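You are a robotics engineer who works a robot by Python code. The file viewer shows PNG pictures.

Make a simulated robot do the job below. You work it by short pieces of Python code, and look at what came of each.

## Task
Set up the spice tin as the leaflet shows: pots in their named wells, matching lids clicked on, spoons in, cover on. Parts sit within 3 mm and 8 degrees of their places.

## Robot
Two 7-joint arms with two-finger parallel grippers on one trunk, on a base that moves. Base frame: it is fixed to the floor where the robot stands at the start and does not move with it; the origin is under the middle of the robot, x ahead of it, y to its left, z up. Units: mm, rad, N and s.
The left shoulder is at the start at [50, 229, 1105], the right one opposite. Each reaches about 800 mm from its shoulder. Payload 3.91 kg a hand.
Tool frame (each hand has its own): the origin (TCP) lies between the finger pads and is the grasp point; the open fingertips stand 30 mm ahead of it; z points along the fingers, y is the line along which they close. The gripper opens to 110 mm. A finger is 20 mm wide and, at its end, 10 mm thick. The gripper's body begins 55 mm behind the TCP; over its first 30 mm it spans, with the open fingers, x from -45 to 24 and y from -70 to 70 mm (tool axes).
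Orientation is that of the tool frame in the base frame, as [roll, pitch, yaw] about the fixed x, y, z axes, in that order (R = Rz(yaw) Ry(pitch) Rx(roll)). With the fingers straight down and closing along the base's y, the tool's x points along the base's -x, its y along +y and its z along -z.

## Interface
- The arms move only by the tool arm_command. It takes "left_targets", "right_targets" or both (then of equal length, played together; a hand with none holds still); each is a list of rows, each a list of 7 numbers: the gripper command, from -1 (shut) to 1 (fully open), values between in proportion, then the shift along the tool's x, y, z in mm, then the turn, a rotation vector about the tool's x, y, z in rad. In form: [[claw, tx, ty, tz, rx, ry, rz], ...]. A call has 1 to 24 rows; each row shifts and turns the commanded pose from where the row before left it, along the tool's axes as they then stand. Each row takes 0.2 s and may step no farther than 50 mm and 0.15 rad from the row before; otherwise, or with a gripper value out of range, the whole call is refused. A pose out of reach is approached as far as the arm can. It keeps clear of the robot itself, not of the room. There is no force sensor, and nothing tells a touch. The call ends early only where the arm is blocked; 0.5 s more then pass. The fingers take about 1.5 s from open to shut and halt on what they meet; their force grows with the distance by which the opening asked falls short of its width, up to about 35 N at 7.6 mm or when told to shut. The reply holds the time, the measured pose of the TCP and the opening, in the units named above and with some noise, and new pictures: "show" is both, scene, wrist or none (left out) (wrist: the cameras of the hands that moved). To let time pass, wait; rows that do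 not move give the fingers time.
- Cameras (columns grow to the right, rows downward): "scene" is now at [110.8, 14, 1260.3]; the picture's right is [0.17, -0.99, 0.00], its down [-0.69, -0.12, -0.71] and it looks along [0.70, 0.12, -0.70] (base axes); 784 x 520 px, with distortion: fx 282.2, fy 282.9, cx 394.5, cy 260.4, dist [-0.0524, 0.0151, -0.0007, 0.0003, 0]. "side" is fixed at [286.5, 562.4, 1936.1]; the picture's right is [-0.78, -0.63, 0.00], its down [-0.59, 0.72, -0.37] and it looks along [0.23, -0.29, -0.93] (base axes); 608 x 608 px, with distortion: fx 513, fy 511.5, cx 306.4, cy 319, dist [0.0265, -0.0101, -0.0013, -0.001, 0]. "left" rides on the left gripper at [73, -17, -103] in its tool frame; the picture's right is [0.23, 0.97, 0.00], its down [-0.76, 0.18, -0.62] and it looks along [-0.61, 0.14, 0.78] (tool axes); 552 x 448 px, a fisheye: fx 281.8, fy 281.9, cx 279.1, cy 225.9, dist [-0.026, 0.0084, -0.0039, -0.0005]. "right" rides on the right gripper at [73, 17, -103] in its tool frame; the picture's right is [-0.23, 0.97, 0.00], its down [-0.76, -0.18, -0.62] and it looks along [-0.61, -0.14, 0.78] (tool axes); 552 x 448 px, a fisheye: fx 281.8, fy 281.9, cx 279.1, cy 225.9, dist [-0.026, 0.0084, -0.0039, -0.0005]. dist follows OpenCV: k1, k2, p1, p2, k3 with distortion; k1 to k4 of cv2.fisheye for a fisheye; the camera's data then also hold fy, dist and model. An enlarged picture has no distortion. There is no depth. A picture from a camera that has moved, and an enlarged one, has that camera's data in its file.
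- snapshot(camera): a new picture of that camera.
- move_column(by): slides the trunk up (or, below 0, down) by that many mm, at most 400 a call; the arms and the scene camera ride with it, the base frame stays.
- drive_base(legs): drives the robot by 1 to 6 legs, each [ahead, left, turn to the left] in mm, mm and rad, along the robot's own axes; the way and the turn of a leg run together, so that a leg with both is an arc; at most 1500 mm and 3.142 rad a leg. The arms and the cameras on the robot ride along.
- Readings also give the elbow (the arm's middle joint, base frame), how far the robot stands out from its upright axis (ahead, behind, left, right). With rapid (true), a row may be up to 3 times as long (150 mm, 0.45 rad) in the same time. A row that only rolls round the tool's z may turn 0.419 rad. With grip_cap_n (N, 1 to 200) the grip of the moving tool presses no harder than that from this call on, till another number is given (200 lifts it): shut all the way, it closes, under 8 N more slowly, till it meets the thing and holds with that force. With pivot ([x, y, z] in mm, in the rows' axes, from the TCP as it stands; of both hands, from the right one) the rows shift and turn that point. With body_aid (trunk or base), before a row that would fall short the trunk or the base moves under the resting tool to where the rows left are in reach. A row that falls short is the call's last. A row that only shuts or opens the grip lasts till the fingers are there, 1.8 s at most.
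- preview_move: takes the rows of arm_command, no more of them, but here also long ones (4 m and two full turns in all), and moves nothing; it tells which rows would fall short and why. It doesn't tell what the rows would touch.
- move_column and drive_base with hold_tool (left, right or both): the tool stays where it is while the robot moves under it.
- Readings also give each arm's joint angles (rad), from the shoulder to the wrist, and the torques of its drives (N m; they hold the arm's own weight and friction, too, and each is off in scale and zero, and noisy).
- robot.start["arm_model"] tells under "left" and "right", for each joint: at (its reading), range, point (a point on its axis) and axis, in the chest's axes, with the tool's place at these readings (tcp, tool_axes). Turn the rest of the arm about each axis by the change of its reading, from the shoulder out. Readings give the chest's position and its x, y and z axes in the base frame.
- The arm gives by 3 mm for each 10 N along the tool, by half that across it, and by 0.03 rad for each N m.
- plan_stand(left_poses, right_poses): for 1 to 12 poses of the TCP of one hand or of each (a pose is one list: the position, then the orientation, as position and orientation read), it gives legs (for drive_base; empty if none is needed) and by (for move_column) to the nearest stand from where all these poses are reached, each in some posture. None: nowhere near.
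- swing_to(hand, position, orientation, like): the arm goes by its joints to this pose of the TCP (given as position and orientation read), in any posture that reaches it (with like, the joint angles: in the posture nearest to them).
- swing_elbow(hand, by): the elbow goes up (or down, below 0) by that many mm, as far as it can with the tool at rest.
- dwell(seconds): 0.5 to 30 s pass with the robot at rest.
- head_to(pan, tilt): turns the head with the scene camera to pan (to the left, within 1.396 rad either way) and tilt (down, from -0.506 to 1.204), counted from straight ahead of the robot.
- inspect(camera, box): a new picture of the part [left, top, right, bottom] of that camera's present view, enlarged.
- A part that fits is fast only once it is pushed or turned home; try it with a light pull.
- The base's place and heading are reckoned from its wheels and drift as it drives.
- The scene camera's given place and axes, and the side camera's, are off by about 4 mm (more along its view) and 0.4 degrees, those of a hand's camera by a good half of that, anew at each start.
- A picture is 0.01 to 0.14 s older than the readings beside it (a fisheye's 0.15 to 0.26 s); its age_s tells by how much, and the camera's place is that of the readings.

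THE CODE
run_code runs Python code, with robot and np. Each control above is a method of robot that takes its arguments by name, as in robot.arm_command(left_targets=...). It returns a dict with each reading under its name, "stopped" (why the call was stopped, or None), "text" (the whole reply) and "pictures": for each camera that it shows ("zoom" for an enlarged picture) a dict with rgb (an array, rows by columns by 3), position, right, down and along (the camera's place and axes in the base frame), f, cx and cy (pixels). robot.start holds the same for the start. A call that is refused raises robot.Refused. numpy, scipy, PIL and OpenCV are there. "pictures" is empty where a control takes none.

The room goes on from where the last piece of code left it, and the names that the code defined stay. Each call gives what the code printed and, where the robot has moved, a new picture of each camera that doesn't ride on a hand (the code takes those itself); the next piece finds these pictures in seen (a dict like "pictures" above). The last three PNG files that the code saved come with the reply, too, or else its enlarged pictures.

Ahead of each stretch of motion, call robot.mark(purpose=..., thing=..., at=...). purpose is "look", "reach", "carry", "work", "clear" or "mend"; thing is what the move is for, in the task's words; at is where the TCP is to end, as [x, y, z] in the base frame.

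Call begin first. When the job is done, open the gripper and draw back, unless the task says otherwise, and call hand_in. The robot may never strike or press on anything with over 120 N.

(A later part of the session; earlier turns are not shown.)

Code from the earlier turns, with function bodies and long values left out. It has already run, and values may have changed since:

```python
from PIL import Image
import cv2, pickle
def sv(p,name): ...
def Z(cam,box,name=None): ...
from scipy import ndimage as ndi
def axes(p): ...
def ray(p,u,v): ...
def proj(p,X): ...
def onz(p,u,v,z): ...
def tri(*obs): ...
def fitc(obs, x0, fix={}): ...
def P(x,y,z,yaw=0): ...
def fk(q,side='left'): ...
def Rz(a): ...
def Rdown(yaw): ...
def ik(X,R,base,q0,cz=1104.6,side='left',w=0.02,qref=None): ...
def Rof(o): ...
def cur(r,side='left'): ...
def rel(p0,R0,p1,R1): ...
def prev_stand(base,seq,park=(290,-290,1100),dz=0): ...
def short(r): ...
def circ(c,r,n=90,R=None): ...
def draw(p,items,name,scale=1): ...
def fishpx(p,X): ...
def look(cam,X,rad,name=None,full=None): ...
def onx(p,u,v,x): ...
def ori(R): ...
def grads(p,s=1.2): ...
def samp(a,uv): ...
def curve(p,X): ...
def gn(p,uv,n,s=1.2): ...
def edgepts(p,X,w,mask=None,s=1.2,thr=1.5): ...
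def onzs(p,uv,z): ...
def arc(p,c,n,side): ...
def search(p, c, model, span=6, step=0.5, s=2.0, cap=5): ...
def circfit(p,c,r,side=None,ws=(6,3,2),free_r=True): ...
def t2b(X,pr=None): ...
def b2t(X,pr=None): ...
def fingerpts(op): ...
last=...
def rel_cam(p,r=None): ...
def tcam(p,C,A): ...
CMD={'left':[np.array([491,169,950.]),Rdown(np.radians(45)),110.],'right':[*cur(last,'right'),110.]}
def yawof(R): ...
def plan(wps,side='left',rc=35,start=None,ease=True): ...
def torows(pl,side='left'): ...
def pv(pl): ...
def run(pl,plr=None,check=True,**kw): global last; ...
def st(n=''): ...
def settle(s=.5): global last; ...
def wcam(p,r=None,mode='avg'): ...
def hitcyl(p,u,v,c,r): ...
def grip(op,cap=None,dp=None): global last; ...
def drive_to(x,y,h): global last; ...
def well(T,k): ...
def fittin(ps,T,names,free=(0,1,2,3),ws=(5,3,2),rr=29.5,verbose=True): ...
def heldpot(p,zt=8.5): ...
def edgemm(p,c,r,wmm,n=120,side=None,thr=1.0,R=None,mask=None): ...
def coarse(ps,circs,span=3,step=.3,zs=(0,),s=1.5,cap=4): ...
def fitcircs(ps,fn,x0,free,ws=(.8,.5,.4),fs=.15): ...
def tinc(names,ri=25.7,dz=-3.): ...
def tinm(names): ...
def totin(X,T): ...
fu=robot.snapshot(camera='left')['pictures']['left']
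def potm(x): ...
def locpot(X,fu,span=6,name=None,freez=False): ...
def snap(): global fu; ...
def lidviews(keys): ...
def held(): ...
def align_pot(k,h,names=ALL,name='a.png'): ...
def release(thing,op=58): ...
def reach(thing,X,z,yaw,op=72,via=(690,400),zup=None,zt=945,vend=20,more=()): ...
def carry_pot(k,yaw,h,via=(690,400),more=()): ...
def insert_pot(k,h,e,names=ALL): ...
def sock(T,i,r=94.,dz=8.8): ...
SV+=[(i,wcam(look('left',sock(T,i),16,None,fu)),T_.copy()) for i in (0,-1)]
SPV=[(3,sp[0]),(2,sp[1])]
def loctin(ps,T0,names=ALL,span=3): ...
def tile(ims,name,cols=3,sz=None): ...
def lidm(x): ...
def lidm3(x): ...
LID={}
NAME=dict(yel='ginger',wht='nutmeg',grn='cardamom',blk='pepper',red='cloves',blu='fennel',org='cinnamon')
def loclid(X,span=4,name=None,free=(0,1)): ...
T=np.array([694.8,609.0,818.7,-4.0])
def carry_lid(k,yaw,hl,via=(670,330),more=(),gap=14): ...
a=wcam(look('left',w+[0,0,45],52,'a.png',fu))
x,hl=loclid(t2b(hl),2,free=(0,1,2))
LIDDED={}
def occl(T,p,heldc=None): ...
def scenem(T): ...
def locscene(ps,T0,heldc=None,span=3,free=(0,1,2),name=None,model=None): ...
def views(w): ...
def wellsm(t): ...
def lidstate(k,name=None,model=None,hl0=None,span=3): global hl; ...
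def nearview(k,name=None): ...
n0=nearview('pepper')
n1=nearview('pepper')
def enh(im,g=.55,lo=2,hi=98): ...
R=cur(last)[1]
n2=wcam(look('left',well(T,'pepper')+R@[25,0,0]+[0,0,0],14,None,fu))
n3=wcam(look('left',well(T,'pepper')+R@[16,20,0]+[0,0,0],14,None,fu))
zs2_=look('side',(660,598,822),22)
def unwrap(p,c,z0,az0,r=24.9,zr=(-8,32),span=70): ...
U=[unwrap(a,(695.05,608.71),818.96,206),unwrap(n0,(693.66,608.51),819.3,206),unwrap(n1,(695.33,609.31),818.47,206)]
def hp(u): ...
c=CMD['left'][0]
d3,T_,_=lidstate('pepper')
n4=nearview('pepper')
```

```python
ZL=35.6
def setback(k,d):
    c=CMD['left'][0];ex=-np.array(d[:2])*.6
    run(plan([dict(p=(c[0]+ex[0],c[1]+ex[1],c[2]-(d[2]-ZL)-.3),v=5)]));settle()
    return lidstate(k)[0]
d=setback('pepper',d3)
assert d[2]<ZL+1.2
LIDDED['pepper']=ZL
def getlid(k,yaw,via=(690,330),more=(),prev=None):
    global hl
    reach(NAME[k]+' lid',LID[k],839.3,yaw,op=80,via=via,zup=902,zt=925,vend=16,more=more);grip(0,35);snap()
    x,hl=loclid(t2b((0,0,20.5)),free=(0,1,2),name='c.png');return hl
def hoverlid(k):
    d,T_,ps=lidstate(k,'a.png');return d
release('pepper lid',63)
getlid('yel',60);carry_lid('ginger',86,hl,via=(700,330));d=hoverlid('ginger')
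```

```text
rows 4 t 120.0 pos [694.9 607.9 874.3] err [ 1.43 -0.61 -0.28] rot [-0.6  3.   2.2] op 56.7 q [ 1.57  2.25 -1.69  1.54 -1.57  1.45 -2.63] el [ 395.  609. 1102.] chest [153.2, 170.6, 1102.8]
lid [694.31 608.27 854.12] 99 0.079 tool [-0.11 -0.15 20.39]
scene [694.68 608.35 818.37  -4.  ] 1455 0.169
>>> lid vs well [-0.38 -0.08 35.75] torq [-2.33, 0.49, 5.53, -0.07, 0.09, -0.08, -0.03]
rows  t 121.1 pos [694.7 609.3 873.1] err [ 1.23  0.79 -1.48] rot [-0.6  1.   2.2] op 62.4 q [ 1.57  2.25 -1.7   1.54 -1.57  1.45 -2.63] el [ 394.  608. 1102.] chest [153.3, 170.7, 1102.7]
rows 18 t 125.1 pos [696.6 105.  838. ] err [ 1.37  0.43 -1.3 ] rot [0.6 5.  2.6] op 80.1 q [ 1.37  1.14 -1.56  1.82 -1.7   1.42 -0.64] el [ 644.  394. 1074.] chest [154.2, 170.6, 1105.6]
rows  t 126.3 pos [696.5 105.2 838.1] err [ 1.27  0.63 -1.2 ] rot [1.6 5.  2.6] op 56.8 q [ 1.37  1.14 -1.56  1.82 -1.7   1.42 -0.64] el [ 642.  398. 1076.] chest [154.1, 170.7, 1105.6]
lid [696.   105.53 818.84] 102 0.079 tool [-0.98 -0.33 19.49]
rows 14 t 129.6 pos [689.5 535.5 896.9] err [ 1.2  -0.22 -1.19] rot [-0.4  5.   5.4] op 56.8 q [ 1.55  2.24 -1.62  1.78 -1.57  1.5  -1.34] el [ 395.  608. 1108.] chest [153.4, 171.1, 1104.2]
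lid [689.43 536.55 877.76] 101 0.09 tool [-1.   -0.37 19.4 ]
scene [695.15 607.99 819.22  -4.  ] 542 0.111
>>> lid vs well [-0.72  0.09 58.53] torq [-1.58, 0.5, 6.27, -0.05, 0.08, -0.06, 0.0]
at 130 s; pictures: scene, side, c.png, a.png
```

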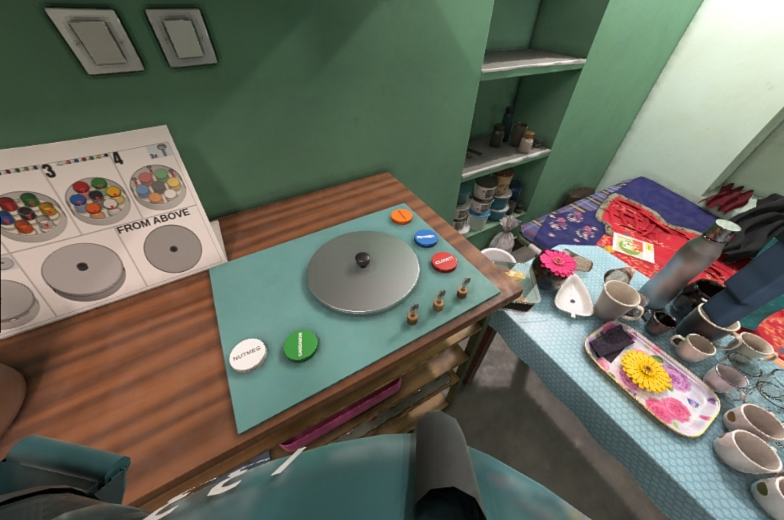

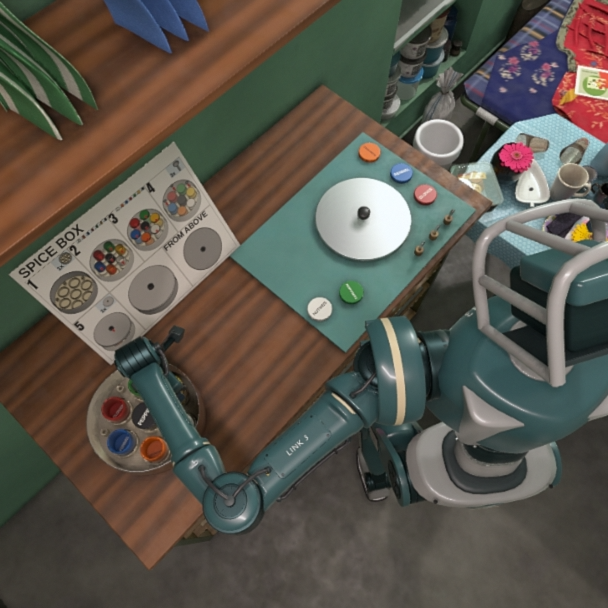

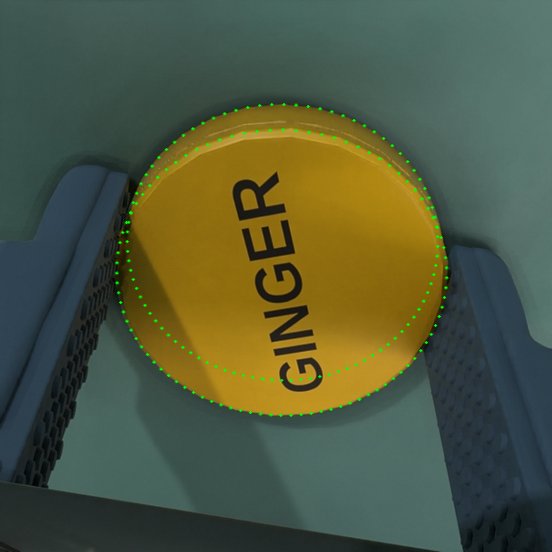

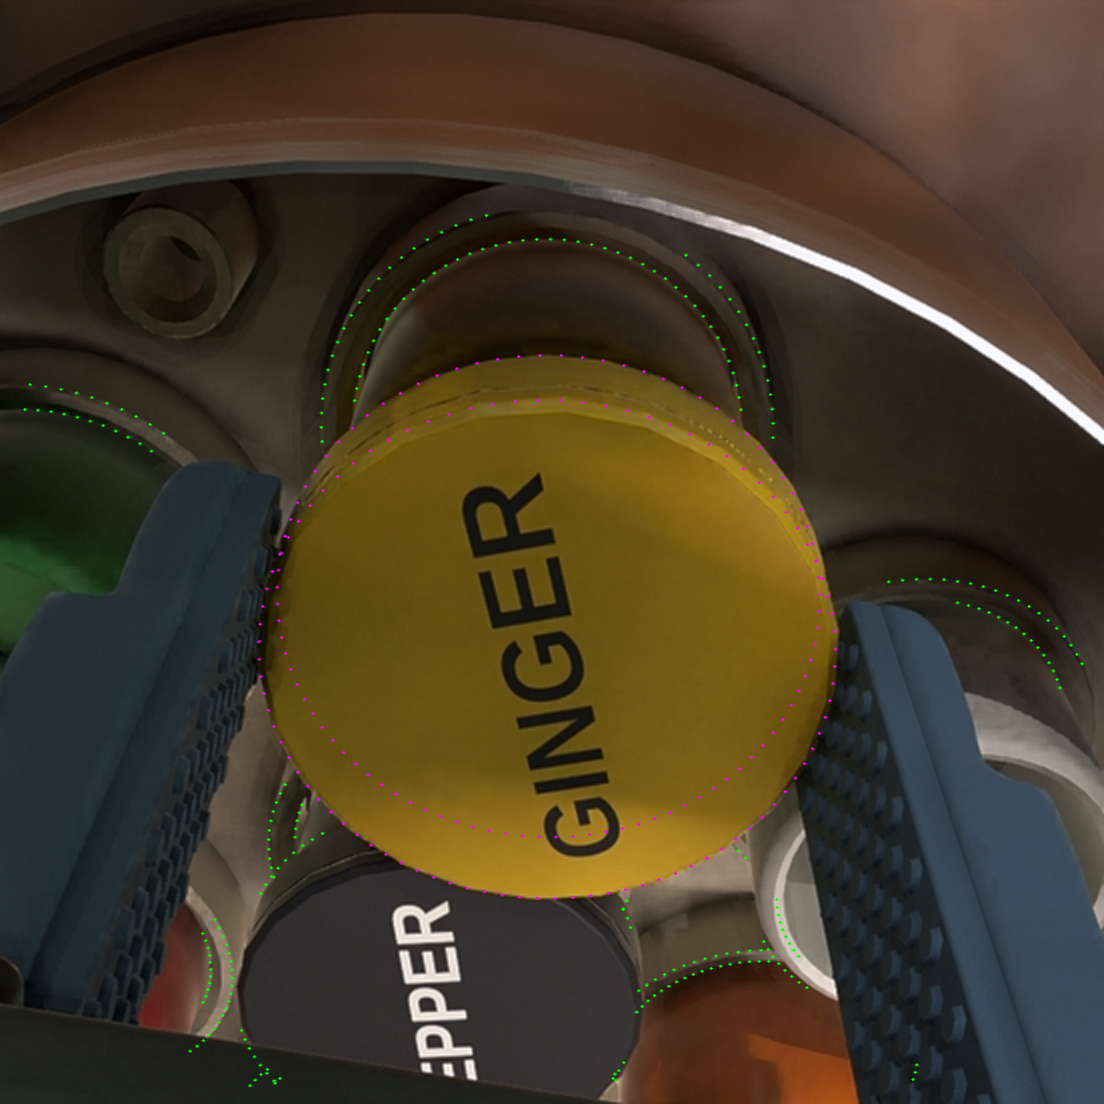

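```python
def presslid(k,d,extra=6.5,pull=14.5):
    c=CMD['left'][0]-[d[0]*.85,d[1]*.85,0];zs_=c[2]-(d[2]-ZL)
    robot.mark(purpose='work',thing=k+' lid',at=[float(c[0]),float(c[1]),float(zs_)])
    run(plan([dict(p=(c[0],c[1],c[2]-8),v=6,rc=1),dict(p=(c[0],c[1],zs_),v=4,rc=0),dict(p=(c[0],c[1],zs_-extra),v=2.5)]));settle()
    d2,_,_=lidstate(k);na=nearview(k)
    if d2[2]>ZL+1.3: print('NOT DOWN');return d2
    run(plan([dict(p=(c[0],c[1],zs_+pull),v=6)]));settle()
    d3,_,_=lidstate(k);nb=nearview(k);tile([enh(na['rgb']),enh(nb['rgb'])],'b.png',2)
    return d3
d3=presslid('ginger',d)
```

```text
rows 8 t 131.9 pos [689.7 537.3 873.6] err [0.79 1.66 4.95] rot [-0.6  2.   3.4] op 56.8 q [ 1.58  2.23 -1.71  1.77 -1.6   1.45 -1.34] el [ 400.  606. 1101.] chest [153.2, 170.8, 1105.2]
lid [690.   537.92 854.51] 99 0.104 tool [-1.   -0.38 19.37]
scene [694.74 608.66 818.84  -4.  ] 539 0.149
>>> lid vs well [ 0.26  0.78 35.67] torq [-1.93, -1.28, 2.68, 0.56, 0.25, -0.32, 0.0]
rows 4 t 133.7 pos [689.9 534.5 890.7] err [ 0.99 -1.14  1.05] rot [-1.6  6.   4.4] op 56.8 q [ 1.56  2.24 -1.65  1.78 -1.58  1.49 -1.34] el [ 400.  605. 1105.] chest [153.0, 170.6, 1105.4]
lid [690.13 535.73 870.67] 100 0.097 tool [-0.94 -0.34 19.37]
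scene [694.59 607.66 818.96  -4.  ] 539 0.142
>>> lid vs well [ 0.54 -0.41 51.71] torq [-1.55, 0.09, 6.12, -0.04, 0.05, -0.1, 0.01]
at 134 s; pictures: scene, side, b.png
```

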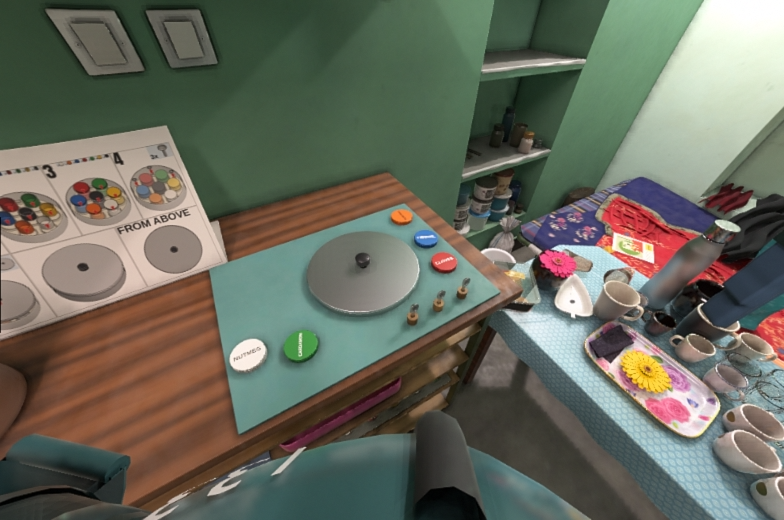

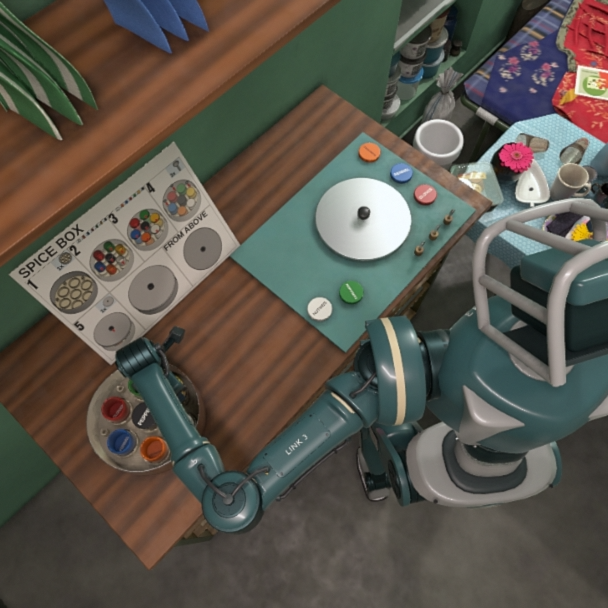

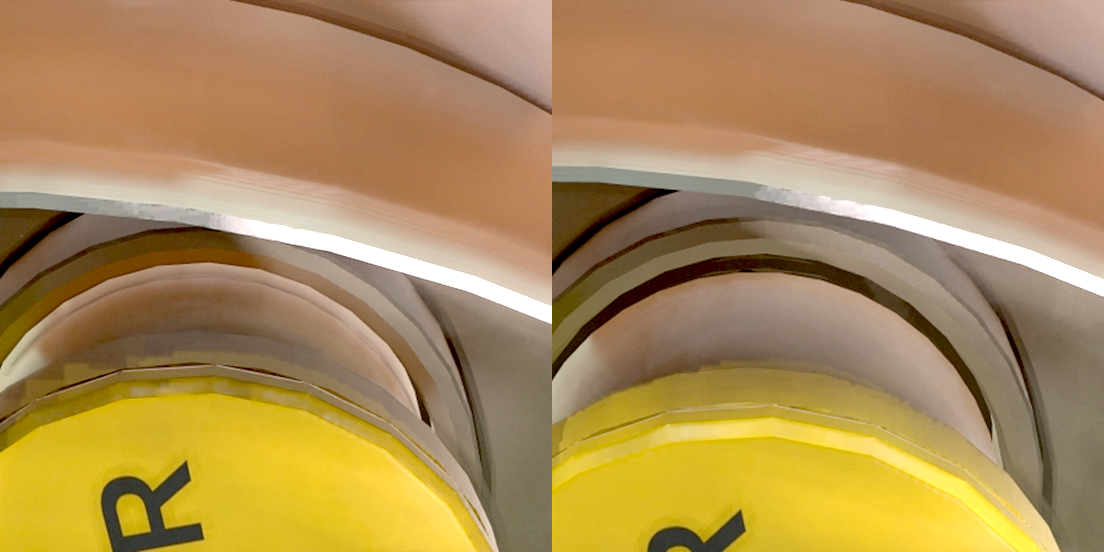

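```python
def finishlid(k,d3):
    d=setback(k,d3);assert d[2]<ZL+1.3
    LIDDED[k]=ZL;release(k+' lid',63)
finishlid('ginger',d3)
getlid('wht',35,via=(660,350));carry_lid('nutmeg',26,hl,via=(650,360));d=hoverlid('nutmeg')
```

```text
rows 4 t 135.4 pos [689.5 536.1 874. ] err [0.91 0.21 0.76] rot [-1.6  6.   4.4] op 56.8 q [ 1.57  2.24 -1.69  1.77 -1.59  1.45 -1.34] el [ 401.  604. 1102.] chest [153.0, 171.0, 1103.7]
lid [689.41 536.92 854.91] 102 0.119 tool [-0.9  -0.34 19.35]
scene [694.88 608.32 818.83  -4.  ] 521 0.16
>>> lid vs well [-0.47  0.13 36.08] torq [-1.84, -0.27, 5.61, 0.0, 0.06, -0.07, 0.01]
rows  t 136.8 pos [689.8 535.5 873. ] err [ 1.21 -0.39 -0.24] rot [-1.6  4.   4.4] op 62.7 q [ 1.57  2.24 -1.7   1.77 -1.59  1.45 -1.34] el [ 401.  604. 1102.] chest [153.1, 171.2, 1103.6]
rows 15 t 140.3 pos [565.8 174.6 839.1] err [ 0.21  0.65 -0.2 ] rot [ 2.6 -0.  -0.7] op 79.4 q [ 1.3   1.39 -1.61  2.39 -1.84  1.4  -0.74] el [ 609.  469. 1084.] chest [154.5, 172.1, 1107.3]
rows  t 141.4 pos [566.3 174.2 839.3] err [0.71 0.25 0.  ] rot [ 2.6 -0.  -0.7] op 56.9 q [ 1.3   1.39 -1.61  2.38 -1.83  1.4  -0.74] el [ 609.  469. 1084.] chest [154.5, 172.1, 1107.3]
lid [566.   174.75 819.6 ] 101 0.079 tool [-1.36 -0.45 19.81]
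rows 14 t 144.6 pos [629.6 574.8 897.2] err [ 1.76 -1.77 -1.21] rot [-0.6 -5.   0.2] op 56.9 q [ 1.62  2.46 -1.64  1.88 -1.62  1.54 -2.5 ] el [ 331.  610. 1094.] chest [153.3, 170.3, 1106.1]
lid [630.41 575.72 877.91] 98 0.084 tool [-1.29 -0.33 19.52]
scene [694.54 608.1  818.81  -4.  ] 584 0.138
>>> lid vs well [ 0.31 -0.95 59.11] torq [-3.22, -0.87, 6.0, 0.36, 0.06, -0.06, 0.0]
at 145 s; pictures: scene, side, c.png, a.png
```

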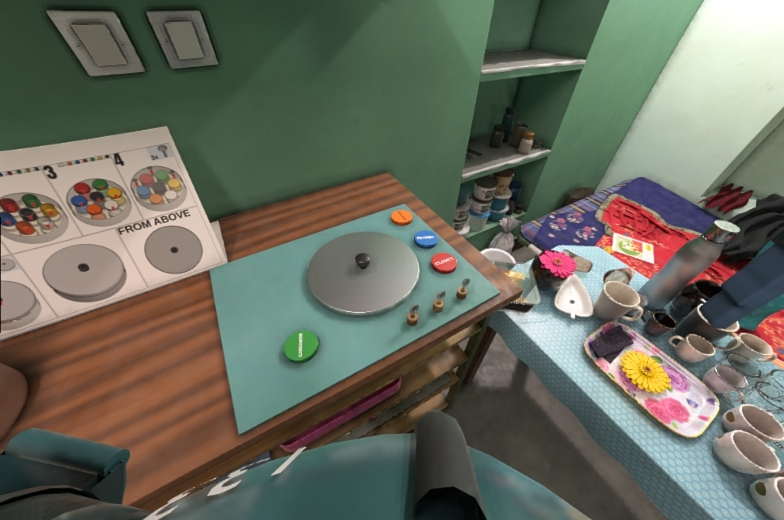

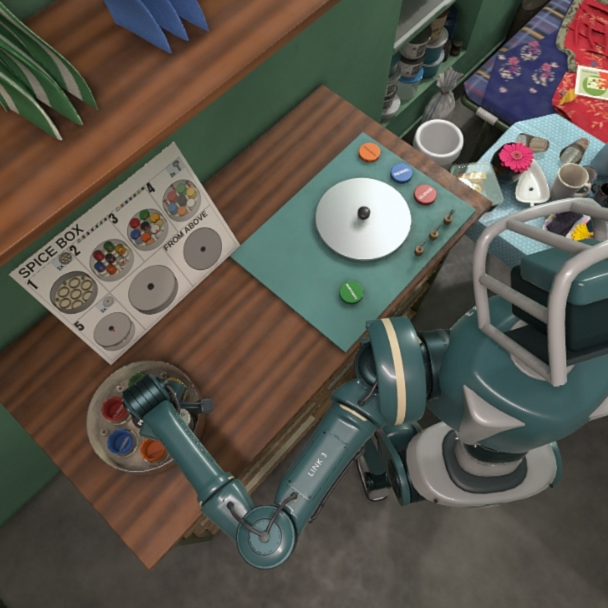

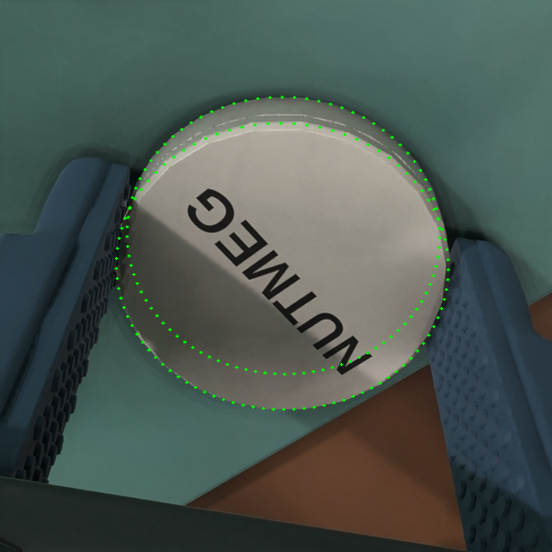

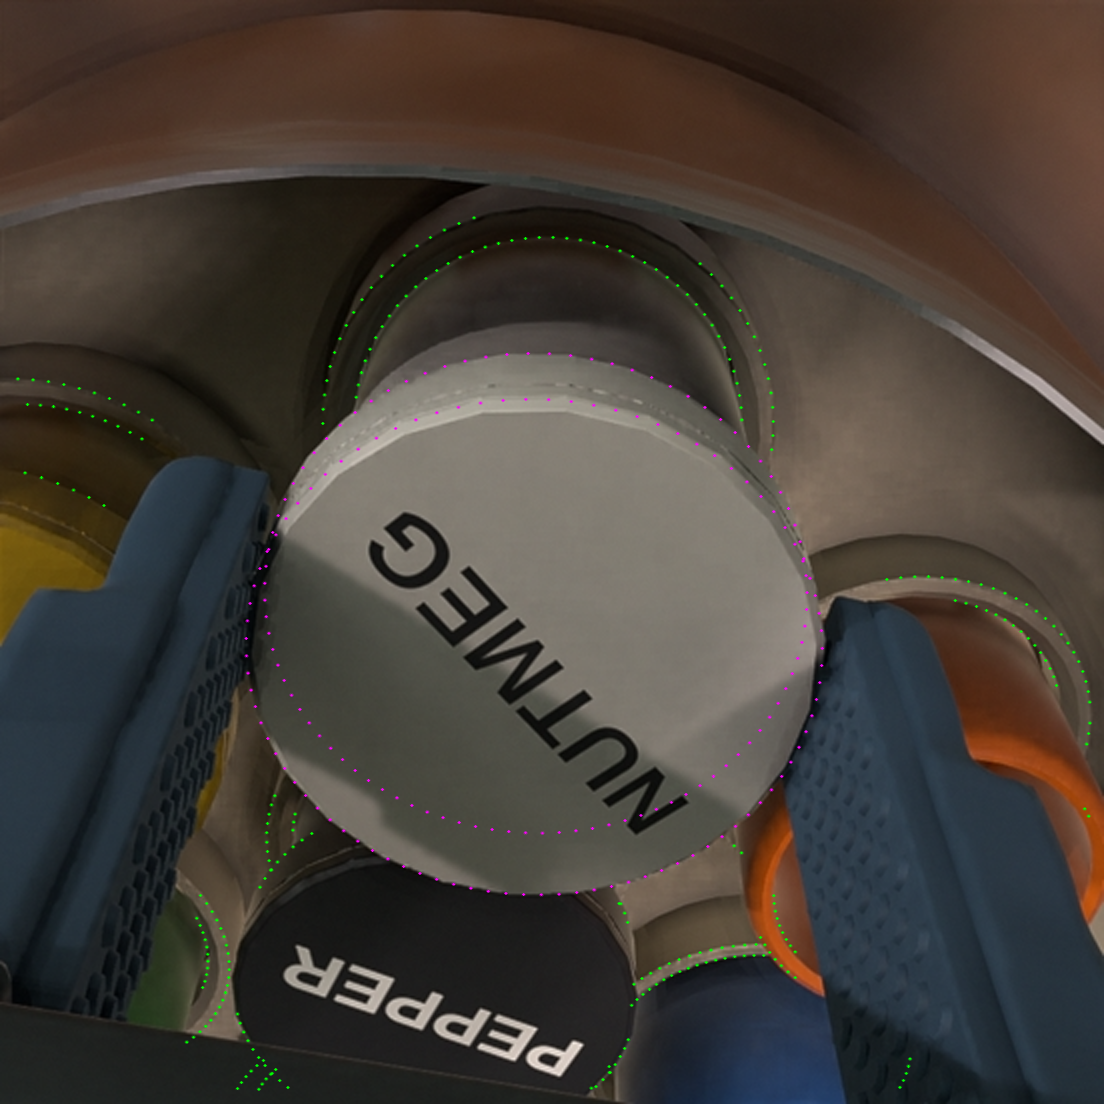

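```python
d3=presslid('nutmeg',d,pull=14)
```

```text
rows 8 t 146.9 pos [628.3 577.4 873.7] err [0.73 0.02 5.3 ] rot [ 1.6 -5.   1.2] op 56.9 q [ 1.63  2.46 -1.7   1.87 -1.65  1.49 -2.51] el [ 331.  612. 1089.] chest [153.5, 169.4, 1104.7]
lid [631.96 578.98 851.18] 82 0.173 tool [-4.3  -0.01 22.91]
scene [693.98 608.6  818.53  -4.  ] 558 0.154
>>> lid vs well [ 2.42  1.82 32.65] torq [-3.24, -1.39, 1.91, 0.34, 0.1, -0.17, 0.01]
rows 4 t 148.6 pos [629.1 576.6 887.8] err [ 1.53 -0.78 -1.1 ] rot [ 0.6 -2.   1.2] op 56.9 q [ 1.61  2.46 -1.65  1.87 -1.62  1.53 -2.51] el [ 331.  611. 1092.] chest [153.5, 171.1, 1102.0]
lid [633.24 579.98 863.41] 93 0.141 tool [-5.54  0.52 24.4 ]
scene [694.2  608.66 818.47  -4.  ] 593 0.142
>>> lid vs well [ 3.48  2.75 44.94] torq [-3.21, -0.71, 6.08, 0.24, 0.03, -0.09, -0.02]
at 149 s; pictures: scene, side, b.png
```

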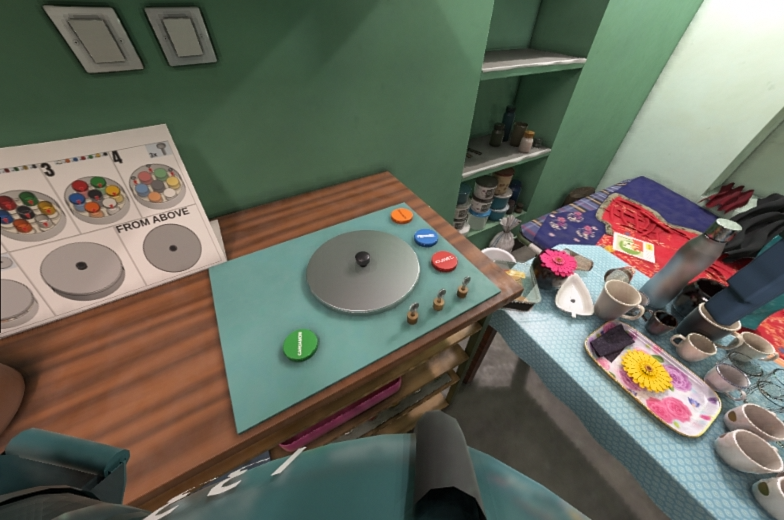

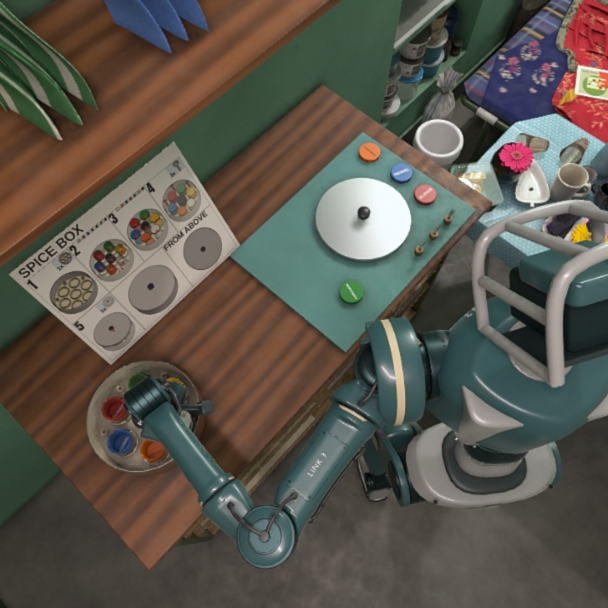

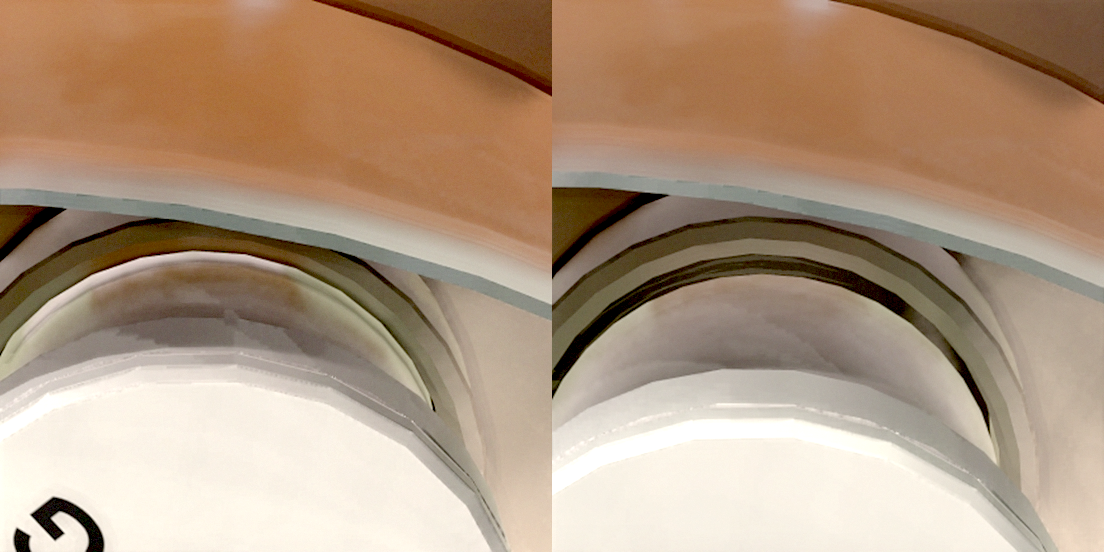

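```python
hl=np.array([-1.29,-0.33,19.52])
def lidstate(k,name=None,span=3,refit=False):
    global hl
    snap();p=wcam(look('left',t2b(hl),45,None,fu));x0=t2b(hl,p['tcp'])
    if refit: x,hl=loclid(x0,2,free=(0,1,2))
    else:
        x,n,m=fitcircs([p],lambda t:lidm3(t)[:1],x0,(0,1),ws=(1.2,.8,.5));print('in hand moved',b2t(x,p['tcp'])-hl,n,m)
    ps=views(well(T,k));T_=locscene(ps,T,x,name=name,span=span)
    d=x-well(T_,k);print('>>> lid vs well',d,'torq',last['left_joint torques']);return d,T_,ps
def hoverlid(k):
    d,T_,ps=lidstate(k,'a.png',refit=True);return d
d3,_,_=lidstate('nutmeg','a.png')
```

```text
in hand moved [ 0.07 -0.1  -0.  ] 56 0.131
scene [694.18 608.67 818.48  -4.  ] 561 0.133
>>> lid vs well [ 0.02 -0.01 49.79] torq [-3.21, -0.71, 6.08, 0.24, 0.03, -0.09, -0.02]
at 149 s; pictures: a.png
```

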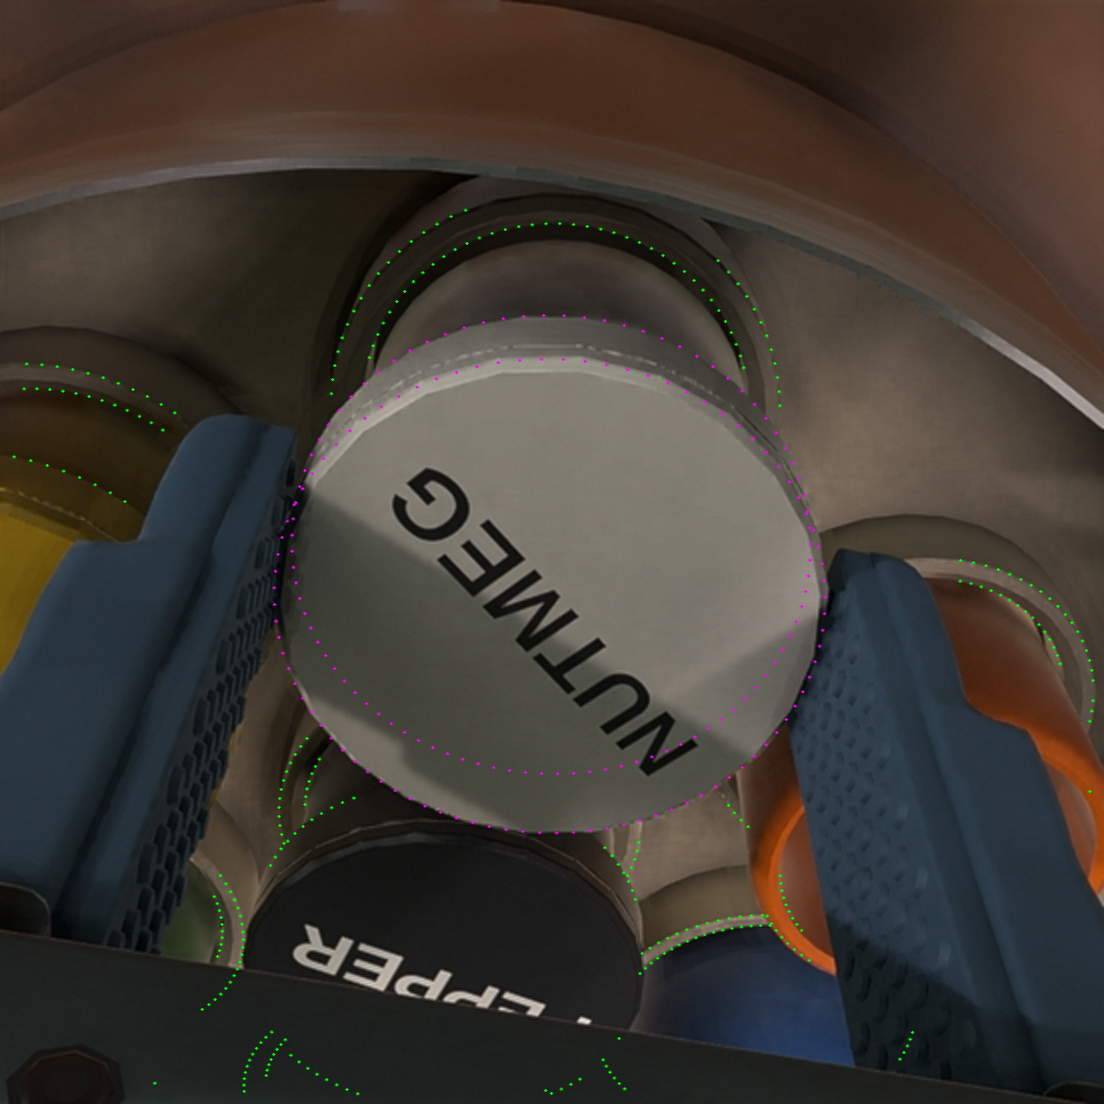

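```python
finishlid('nutmeg',d3)
getlid('grn',60,via=(650,330));carry_lid('cardamom',146,hl,via=(690,330));d=hoverlid('cardamom')
```

```text
rows 3 t 150.0 pos [629.4 576.9 874.3] err [ 1.84 -0.49 -0.11] rot [-0.6 -2.   1.2] op 56.9 q [ 1.62  2.46 -1.69  1.87 -1.64  1.49 -2.51] el [ 332.  611. 1089.] chest [153.4, 171.0, 1102.0]
in hand moved [-0.01 -0.02  0.  ] 55 0.093
scene [694.38 607.9  819.11  -4.  ] 529 0.141
>>> lid vs well [-0.07  0.59 36.18] torq [-3.37, -0.47, 5.44, 0.53, 0.05, -0.08, -0.01]
rows  t 151.1 pos [628.2 576.8 873.3] err [ 0.64 -0.59 -1.11] rot [ 0.6 -2.   0.2] op 62.6 q [ 1.62  2.46 -1.7   1.87 -1.64  1.49 -2.51] el [ 333.  610. 1090.] chest [153.5, 171.1, 1101.9]
rows 18 t 155.1 pos [533.5  91.6 840.4] err [-0.23 -0.2   1.1 ] rot [-2.6 -0.   0.6] op 79.8 q [ 1.43  1.03 -1.7   2.29 -1.79  1.43 -0.05] el [ 651.  363. 1074.] chest [153.1, 169.9, 1104.6]
rows  t 156.3 pos [533.4  91.4 840.6] err [-0.33 -0.4   1.3 ] rot [-2.6 -0.   0.6] op 56.6 q [ 1.43  1.03 -1.7   2.29 -1.79  1.43 -0.05] el [ 651.  363. 1074.] chest [153.1, 170.0, 1104.6]
lid [533.95  92.25 819.77] 104 0.066 tool [-0.85 -0.25 20.36]
rows 16 t 160.0 pos [755.9 567.1 898.4] err [ 2.19 -0.33 -0.56] rot [1.6 0.  2.6] op 56.6 q [ 1.62  2.05 -1.64  1.43 -1.59  1.54 -0.44] el [ 456.  591. 1098.] chest [153.2, 169.9, 1104.1]
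lid [753.11 568.08 877.87] 101 0.077 tool [-1.15 -0.54 20.63]
scene [694.85 609.12 819.08  -4.  ] 575 0.114
>>> lid vs well [-1.18 -0.94 58.79] torq [-0.45, -1.03, 6.18, 0.01, 0.03, -0.07, 0.0]
at 160 s; pictures: scene, side, c.png, a.png
```

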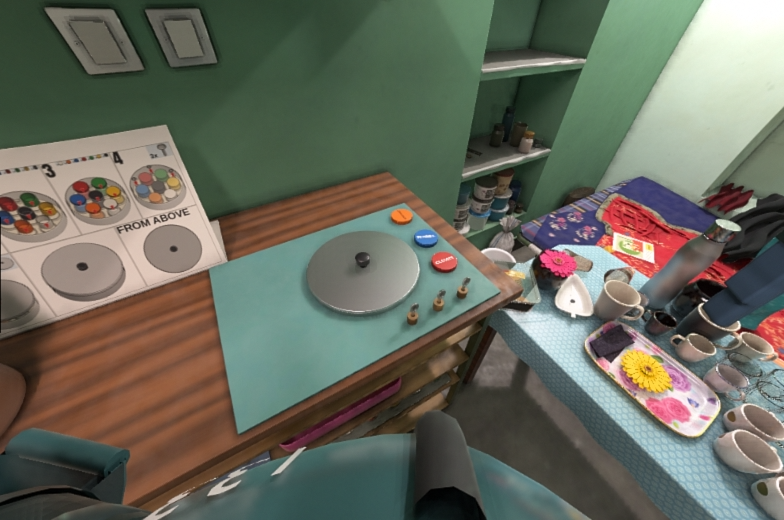

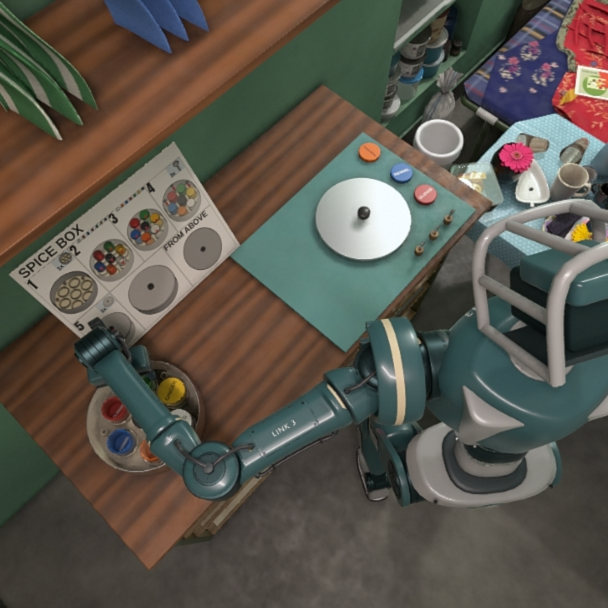

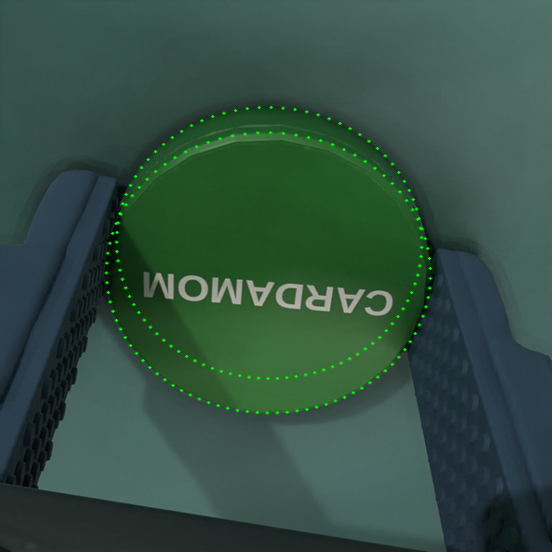

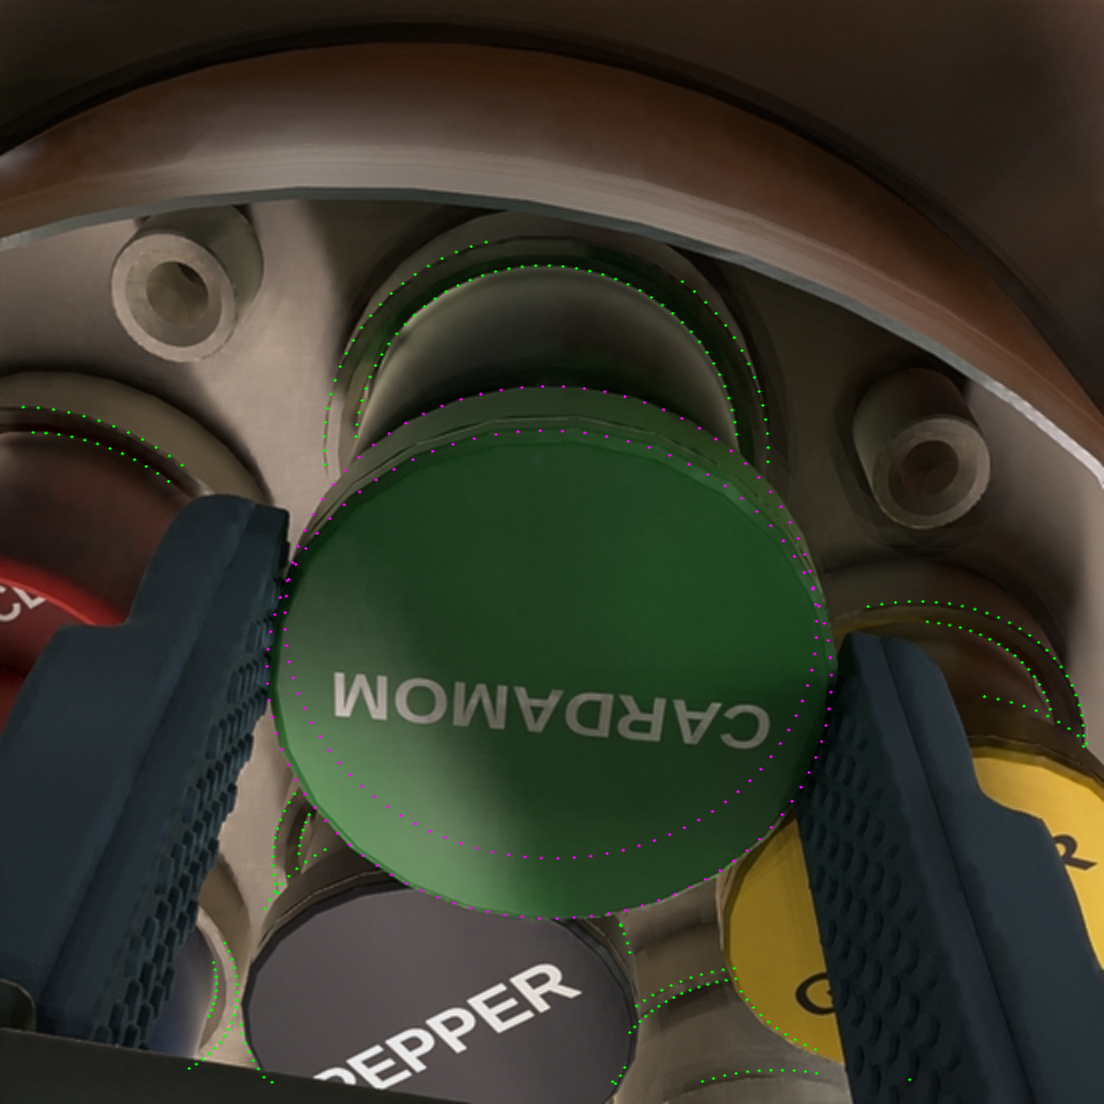

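```python
SV+=[(i,wcam(look('left',sock(T,i),16,None,fu)),np.array([694.85,609.12,819.08,-4.])) for i in (0,-1)]
d3=presslid('cardamom',d,pull=14)
```

```text
rows 8 t 162.2 pos [755.4 566.6 876. ] err [ 0.69 -1.63  6.73] rot [2.6 0.  2.6] op 56.6 q [ 1.61  2.04 -1.71  1.42 -1.57  1.46 -0.45] el [ 461.  591. 1097.] chest [152.9, 169.9, 1104.6]
in hand moved [ 0.04 -0.01  0.  ] 56 0.097
scene [694.76 608.48 819.07  -4.  ] 540 0.123
>>> lid vs well [ 0.1  -0.37 35.68] torq [-1.47, -1.56, 2.0, 0.59, 0.31, -0.17, -0.01]
rows 4 t 163.8 pos [755.3 567.5 889. ] err [ 0.59 -0.73 -0.77] rot [-0.6 -0.   2.6] op 56.6 q [ 1.62  2.05 -1.66  1.43 -1.59  1.52 -0.45] el [ 456.  593. 1095.] chest [154.7, 170.7, 1103.6]
in hand moved [-0.02  0.01  0.  ] 56 0.101
scene [695.47 608.61 818.73  -4.  ] 587 0.116
>>> lid vs well [-0.76  0.45 49.54] torq [-0.81, -1.63, 6.05, 0.08, 0.04, -0.09, 0.02]
at 164 s; pictures: scene, side, b.png
```

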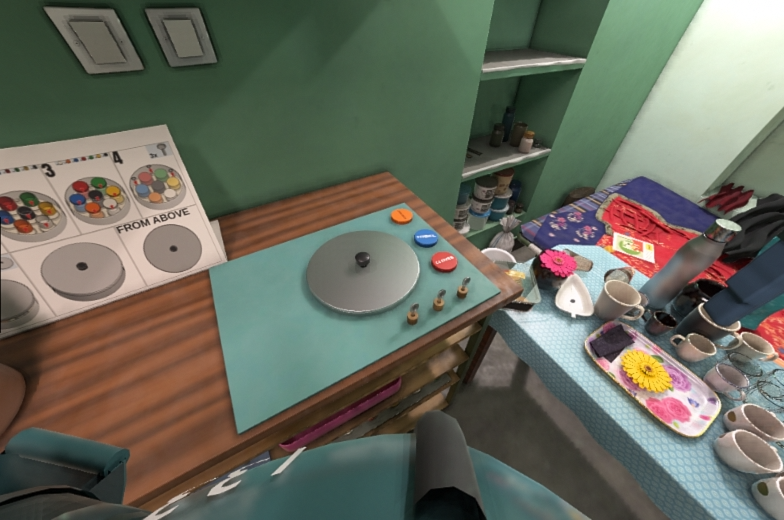

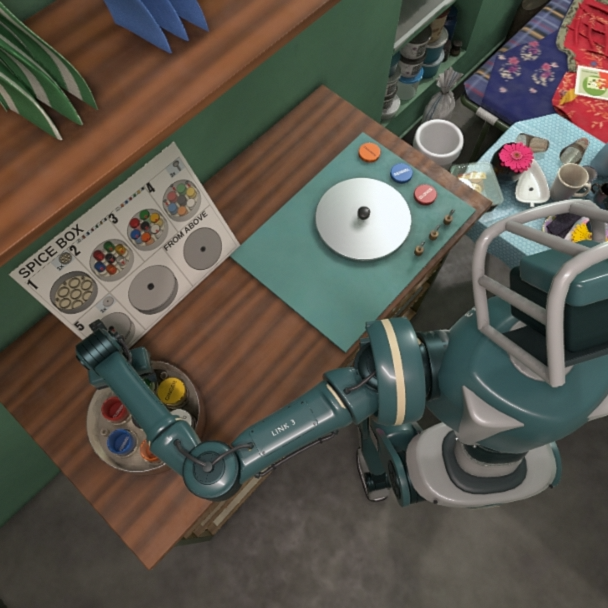

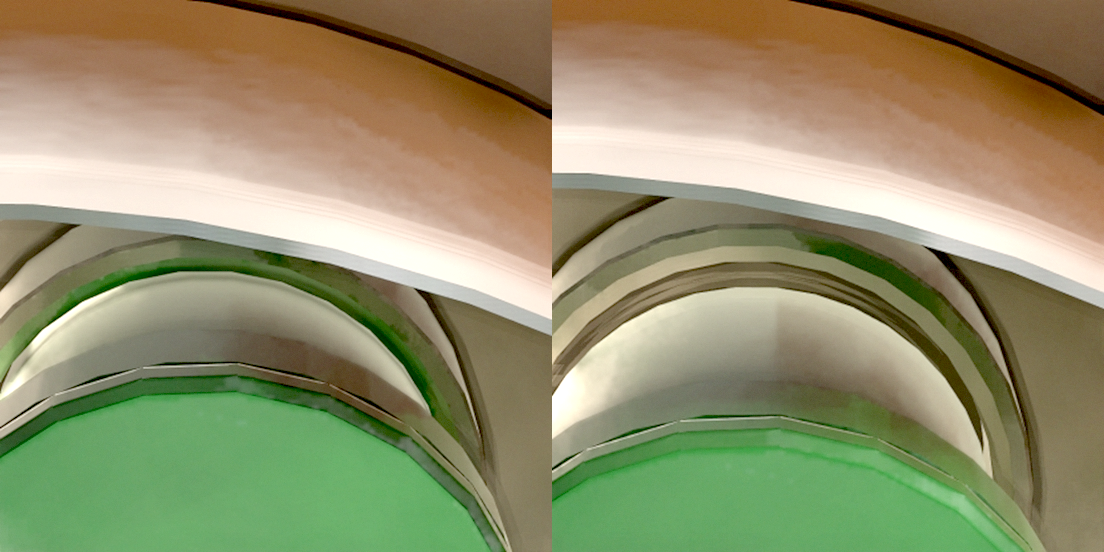

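```python
finishlid('cardamom',d3)
getlid('red',26,via=(720,300),more=[dict(p=(640,-60,925),yaw=45,rc=150)])
lidviews(['blu','org']);SPV.append((3,wcam(look('left',(463,-217,838),30,None,fu))));SPV.append((2,wcam(look('left',(466,-158,838),30,None,fu))));sv(fu,'b.png')
carry_lid('cloves',26,hl,via=(720,300),more=[dict(p=(640,-60,935),rc=150)]);d=hoverlid('cloves')
```

```text
rows 3 t 165.3 pos [756.  567.1 875.1] err [ 0.83 -0.86 -0.43] rot [-0.6 -0.   2.6] op 56.6 q [ 1.62  2.04 -1.71  1.42 -1.58  1.47 -0.45] el [ 459.  591. 1095.] chest [154.7, 170.7, 1103.8]
in hand moved [-0.06  0.02 -0.  ] 56 0.101
scene [695.28 608.79 818.43  -4.  ] 557 0.125
>>> lid vs well [ 0.15 -0.15 36.01] torq [-0.58, -0.95, 5.91, 0.03, 0.03, -0.1, -0.01]
rows  t 166.3 pos [756.  567.  875.1] err [ 0.83 -0.96 -0.43] rot [-0.6 -0.   2.6] op 62.8 q [ 1.62  2.04 -1.71  1.42 -1.58  1.48 -0.45] el [ 459.  591. 1095.] chest [154.7, 170.7, 1103.7]
rows 25 t 172.3 pos [ 551.2 -251.1  839.8] err [-1.31 -0.38  0.5 ] rot [1.6 2.  0.2] op 79.2 q [ 1.44 -0.14 -1.62  0.62 -1.61  1.45 -1.15] el [ 526.   48. 1066.] chest [152.9, 170.5, 1106.7]
rows  t 173.4 pos [ 552.5 -251.   839.9] err [-0.01 -0.28  0.6 ] rot [1.6 2.  0.2] op 56.7 q [ 1.44 -0.14 -1.62  0.62 -1.61  1.45 -1.16] el [ 520.   43. 1065.] chest [152.9, 170.6, 1106.7]
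lid [ 553.77 -250.33  819.86] 103 0.093 tool [-1.07 -0.37 19.74]
rows 25 t 179.3 pos [758.9 639.4 898.6] err [ 1.88 -0.1   0.26] rot [ 0.6 -1.  -1.8] op 56.7 q [ 1.63  2.03 -1.64  1.16 -1.59  1.55 -2.79] el [ 463.  590. 1095.] chest [153.0, 170.6, 1104.9]
lid [759.89 639.26 878.4 ] 102 0.079 tool [-1.06 -0.33 19.57]
scene [695.19 608.6  818.91  -4.  ] 1287 0.155
>>> lid vs well [ 0.26 -0.77 59.5 ] torq [-1.36, -1.61, 5.65, 0.1, 0.04, -0.01, -0.01]
at 180 s; pictures: scene, side, c.png, b.png, a.png
```

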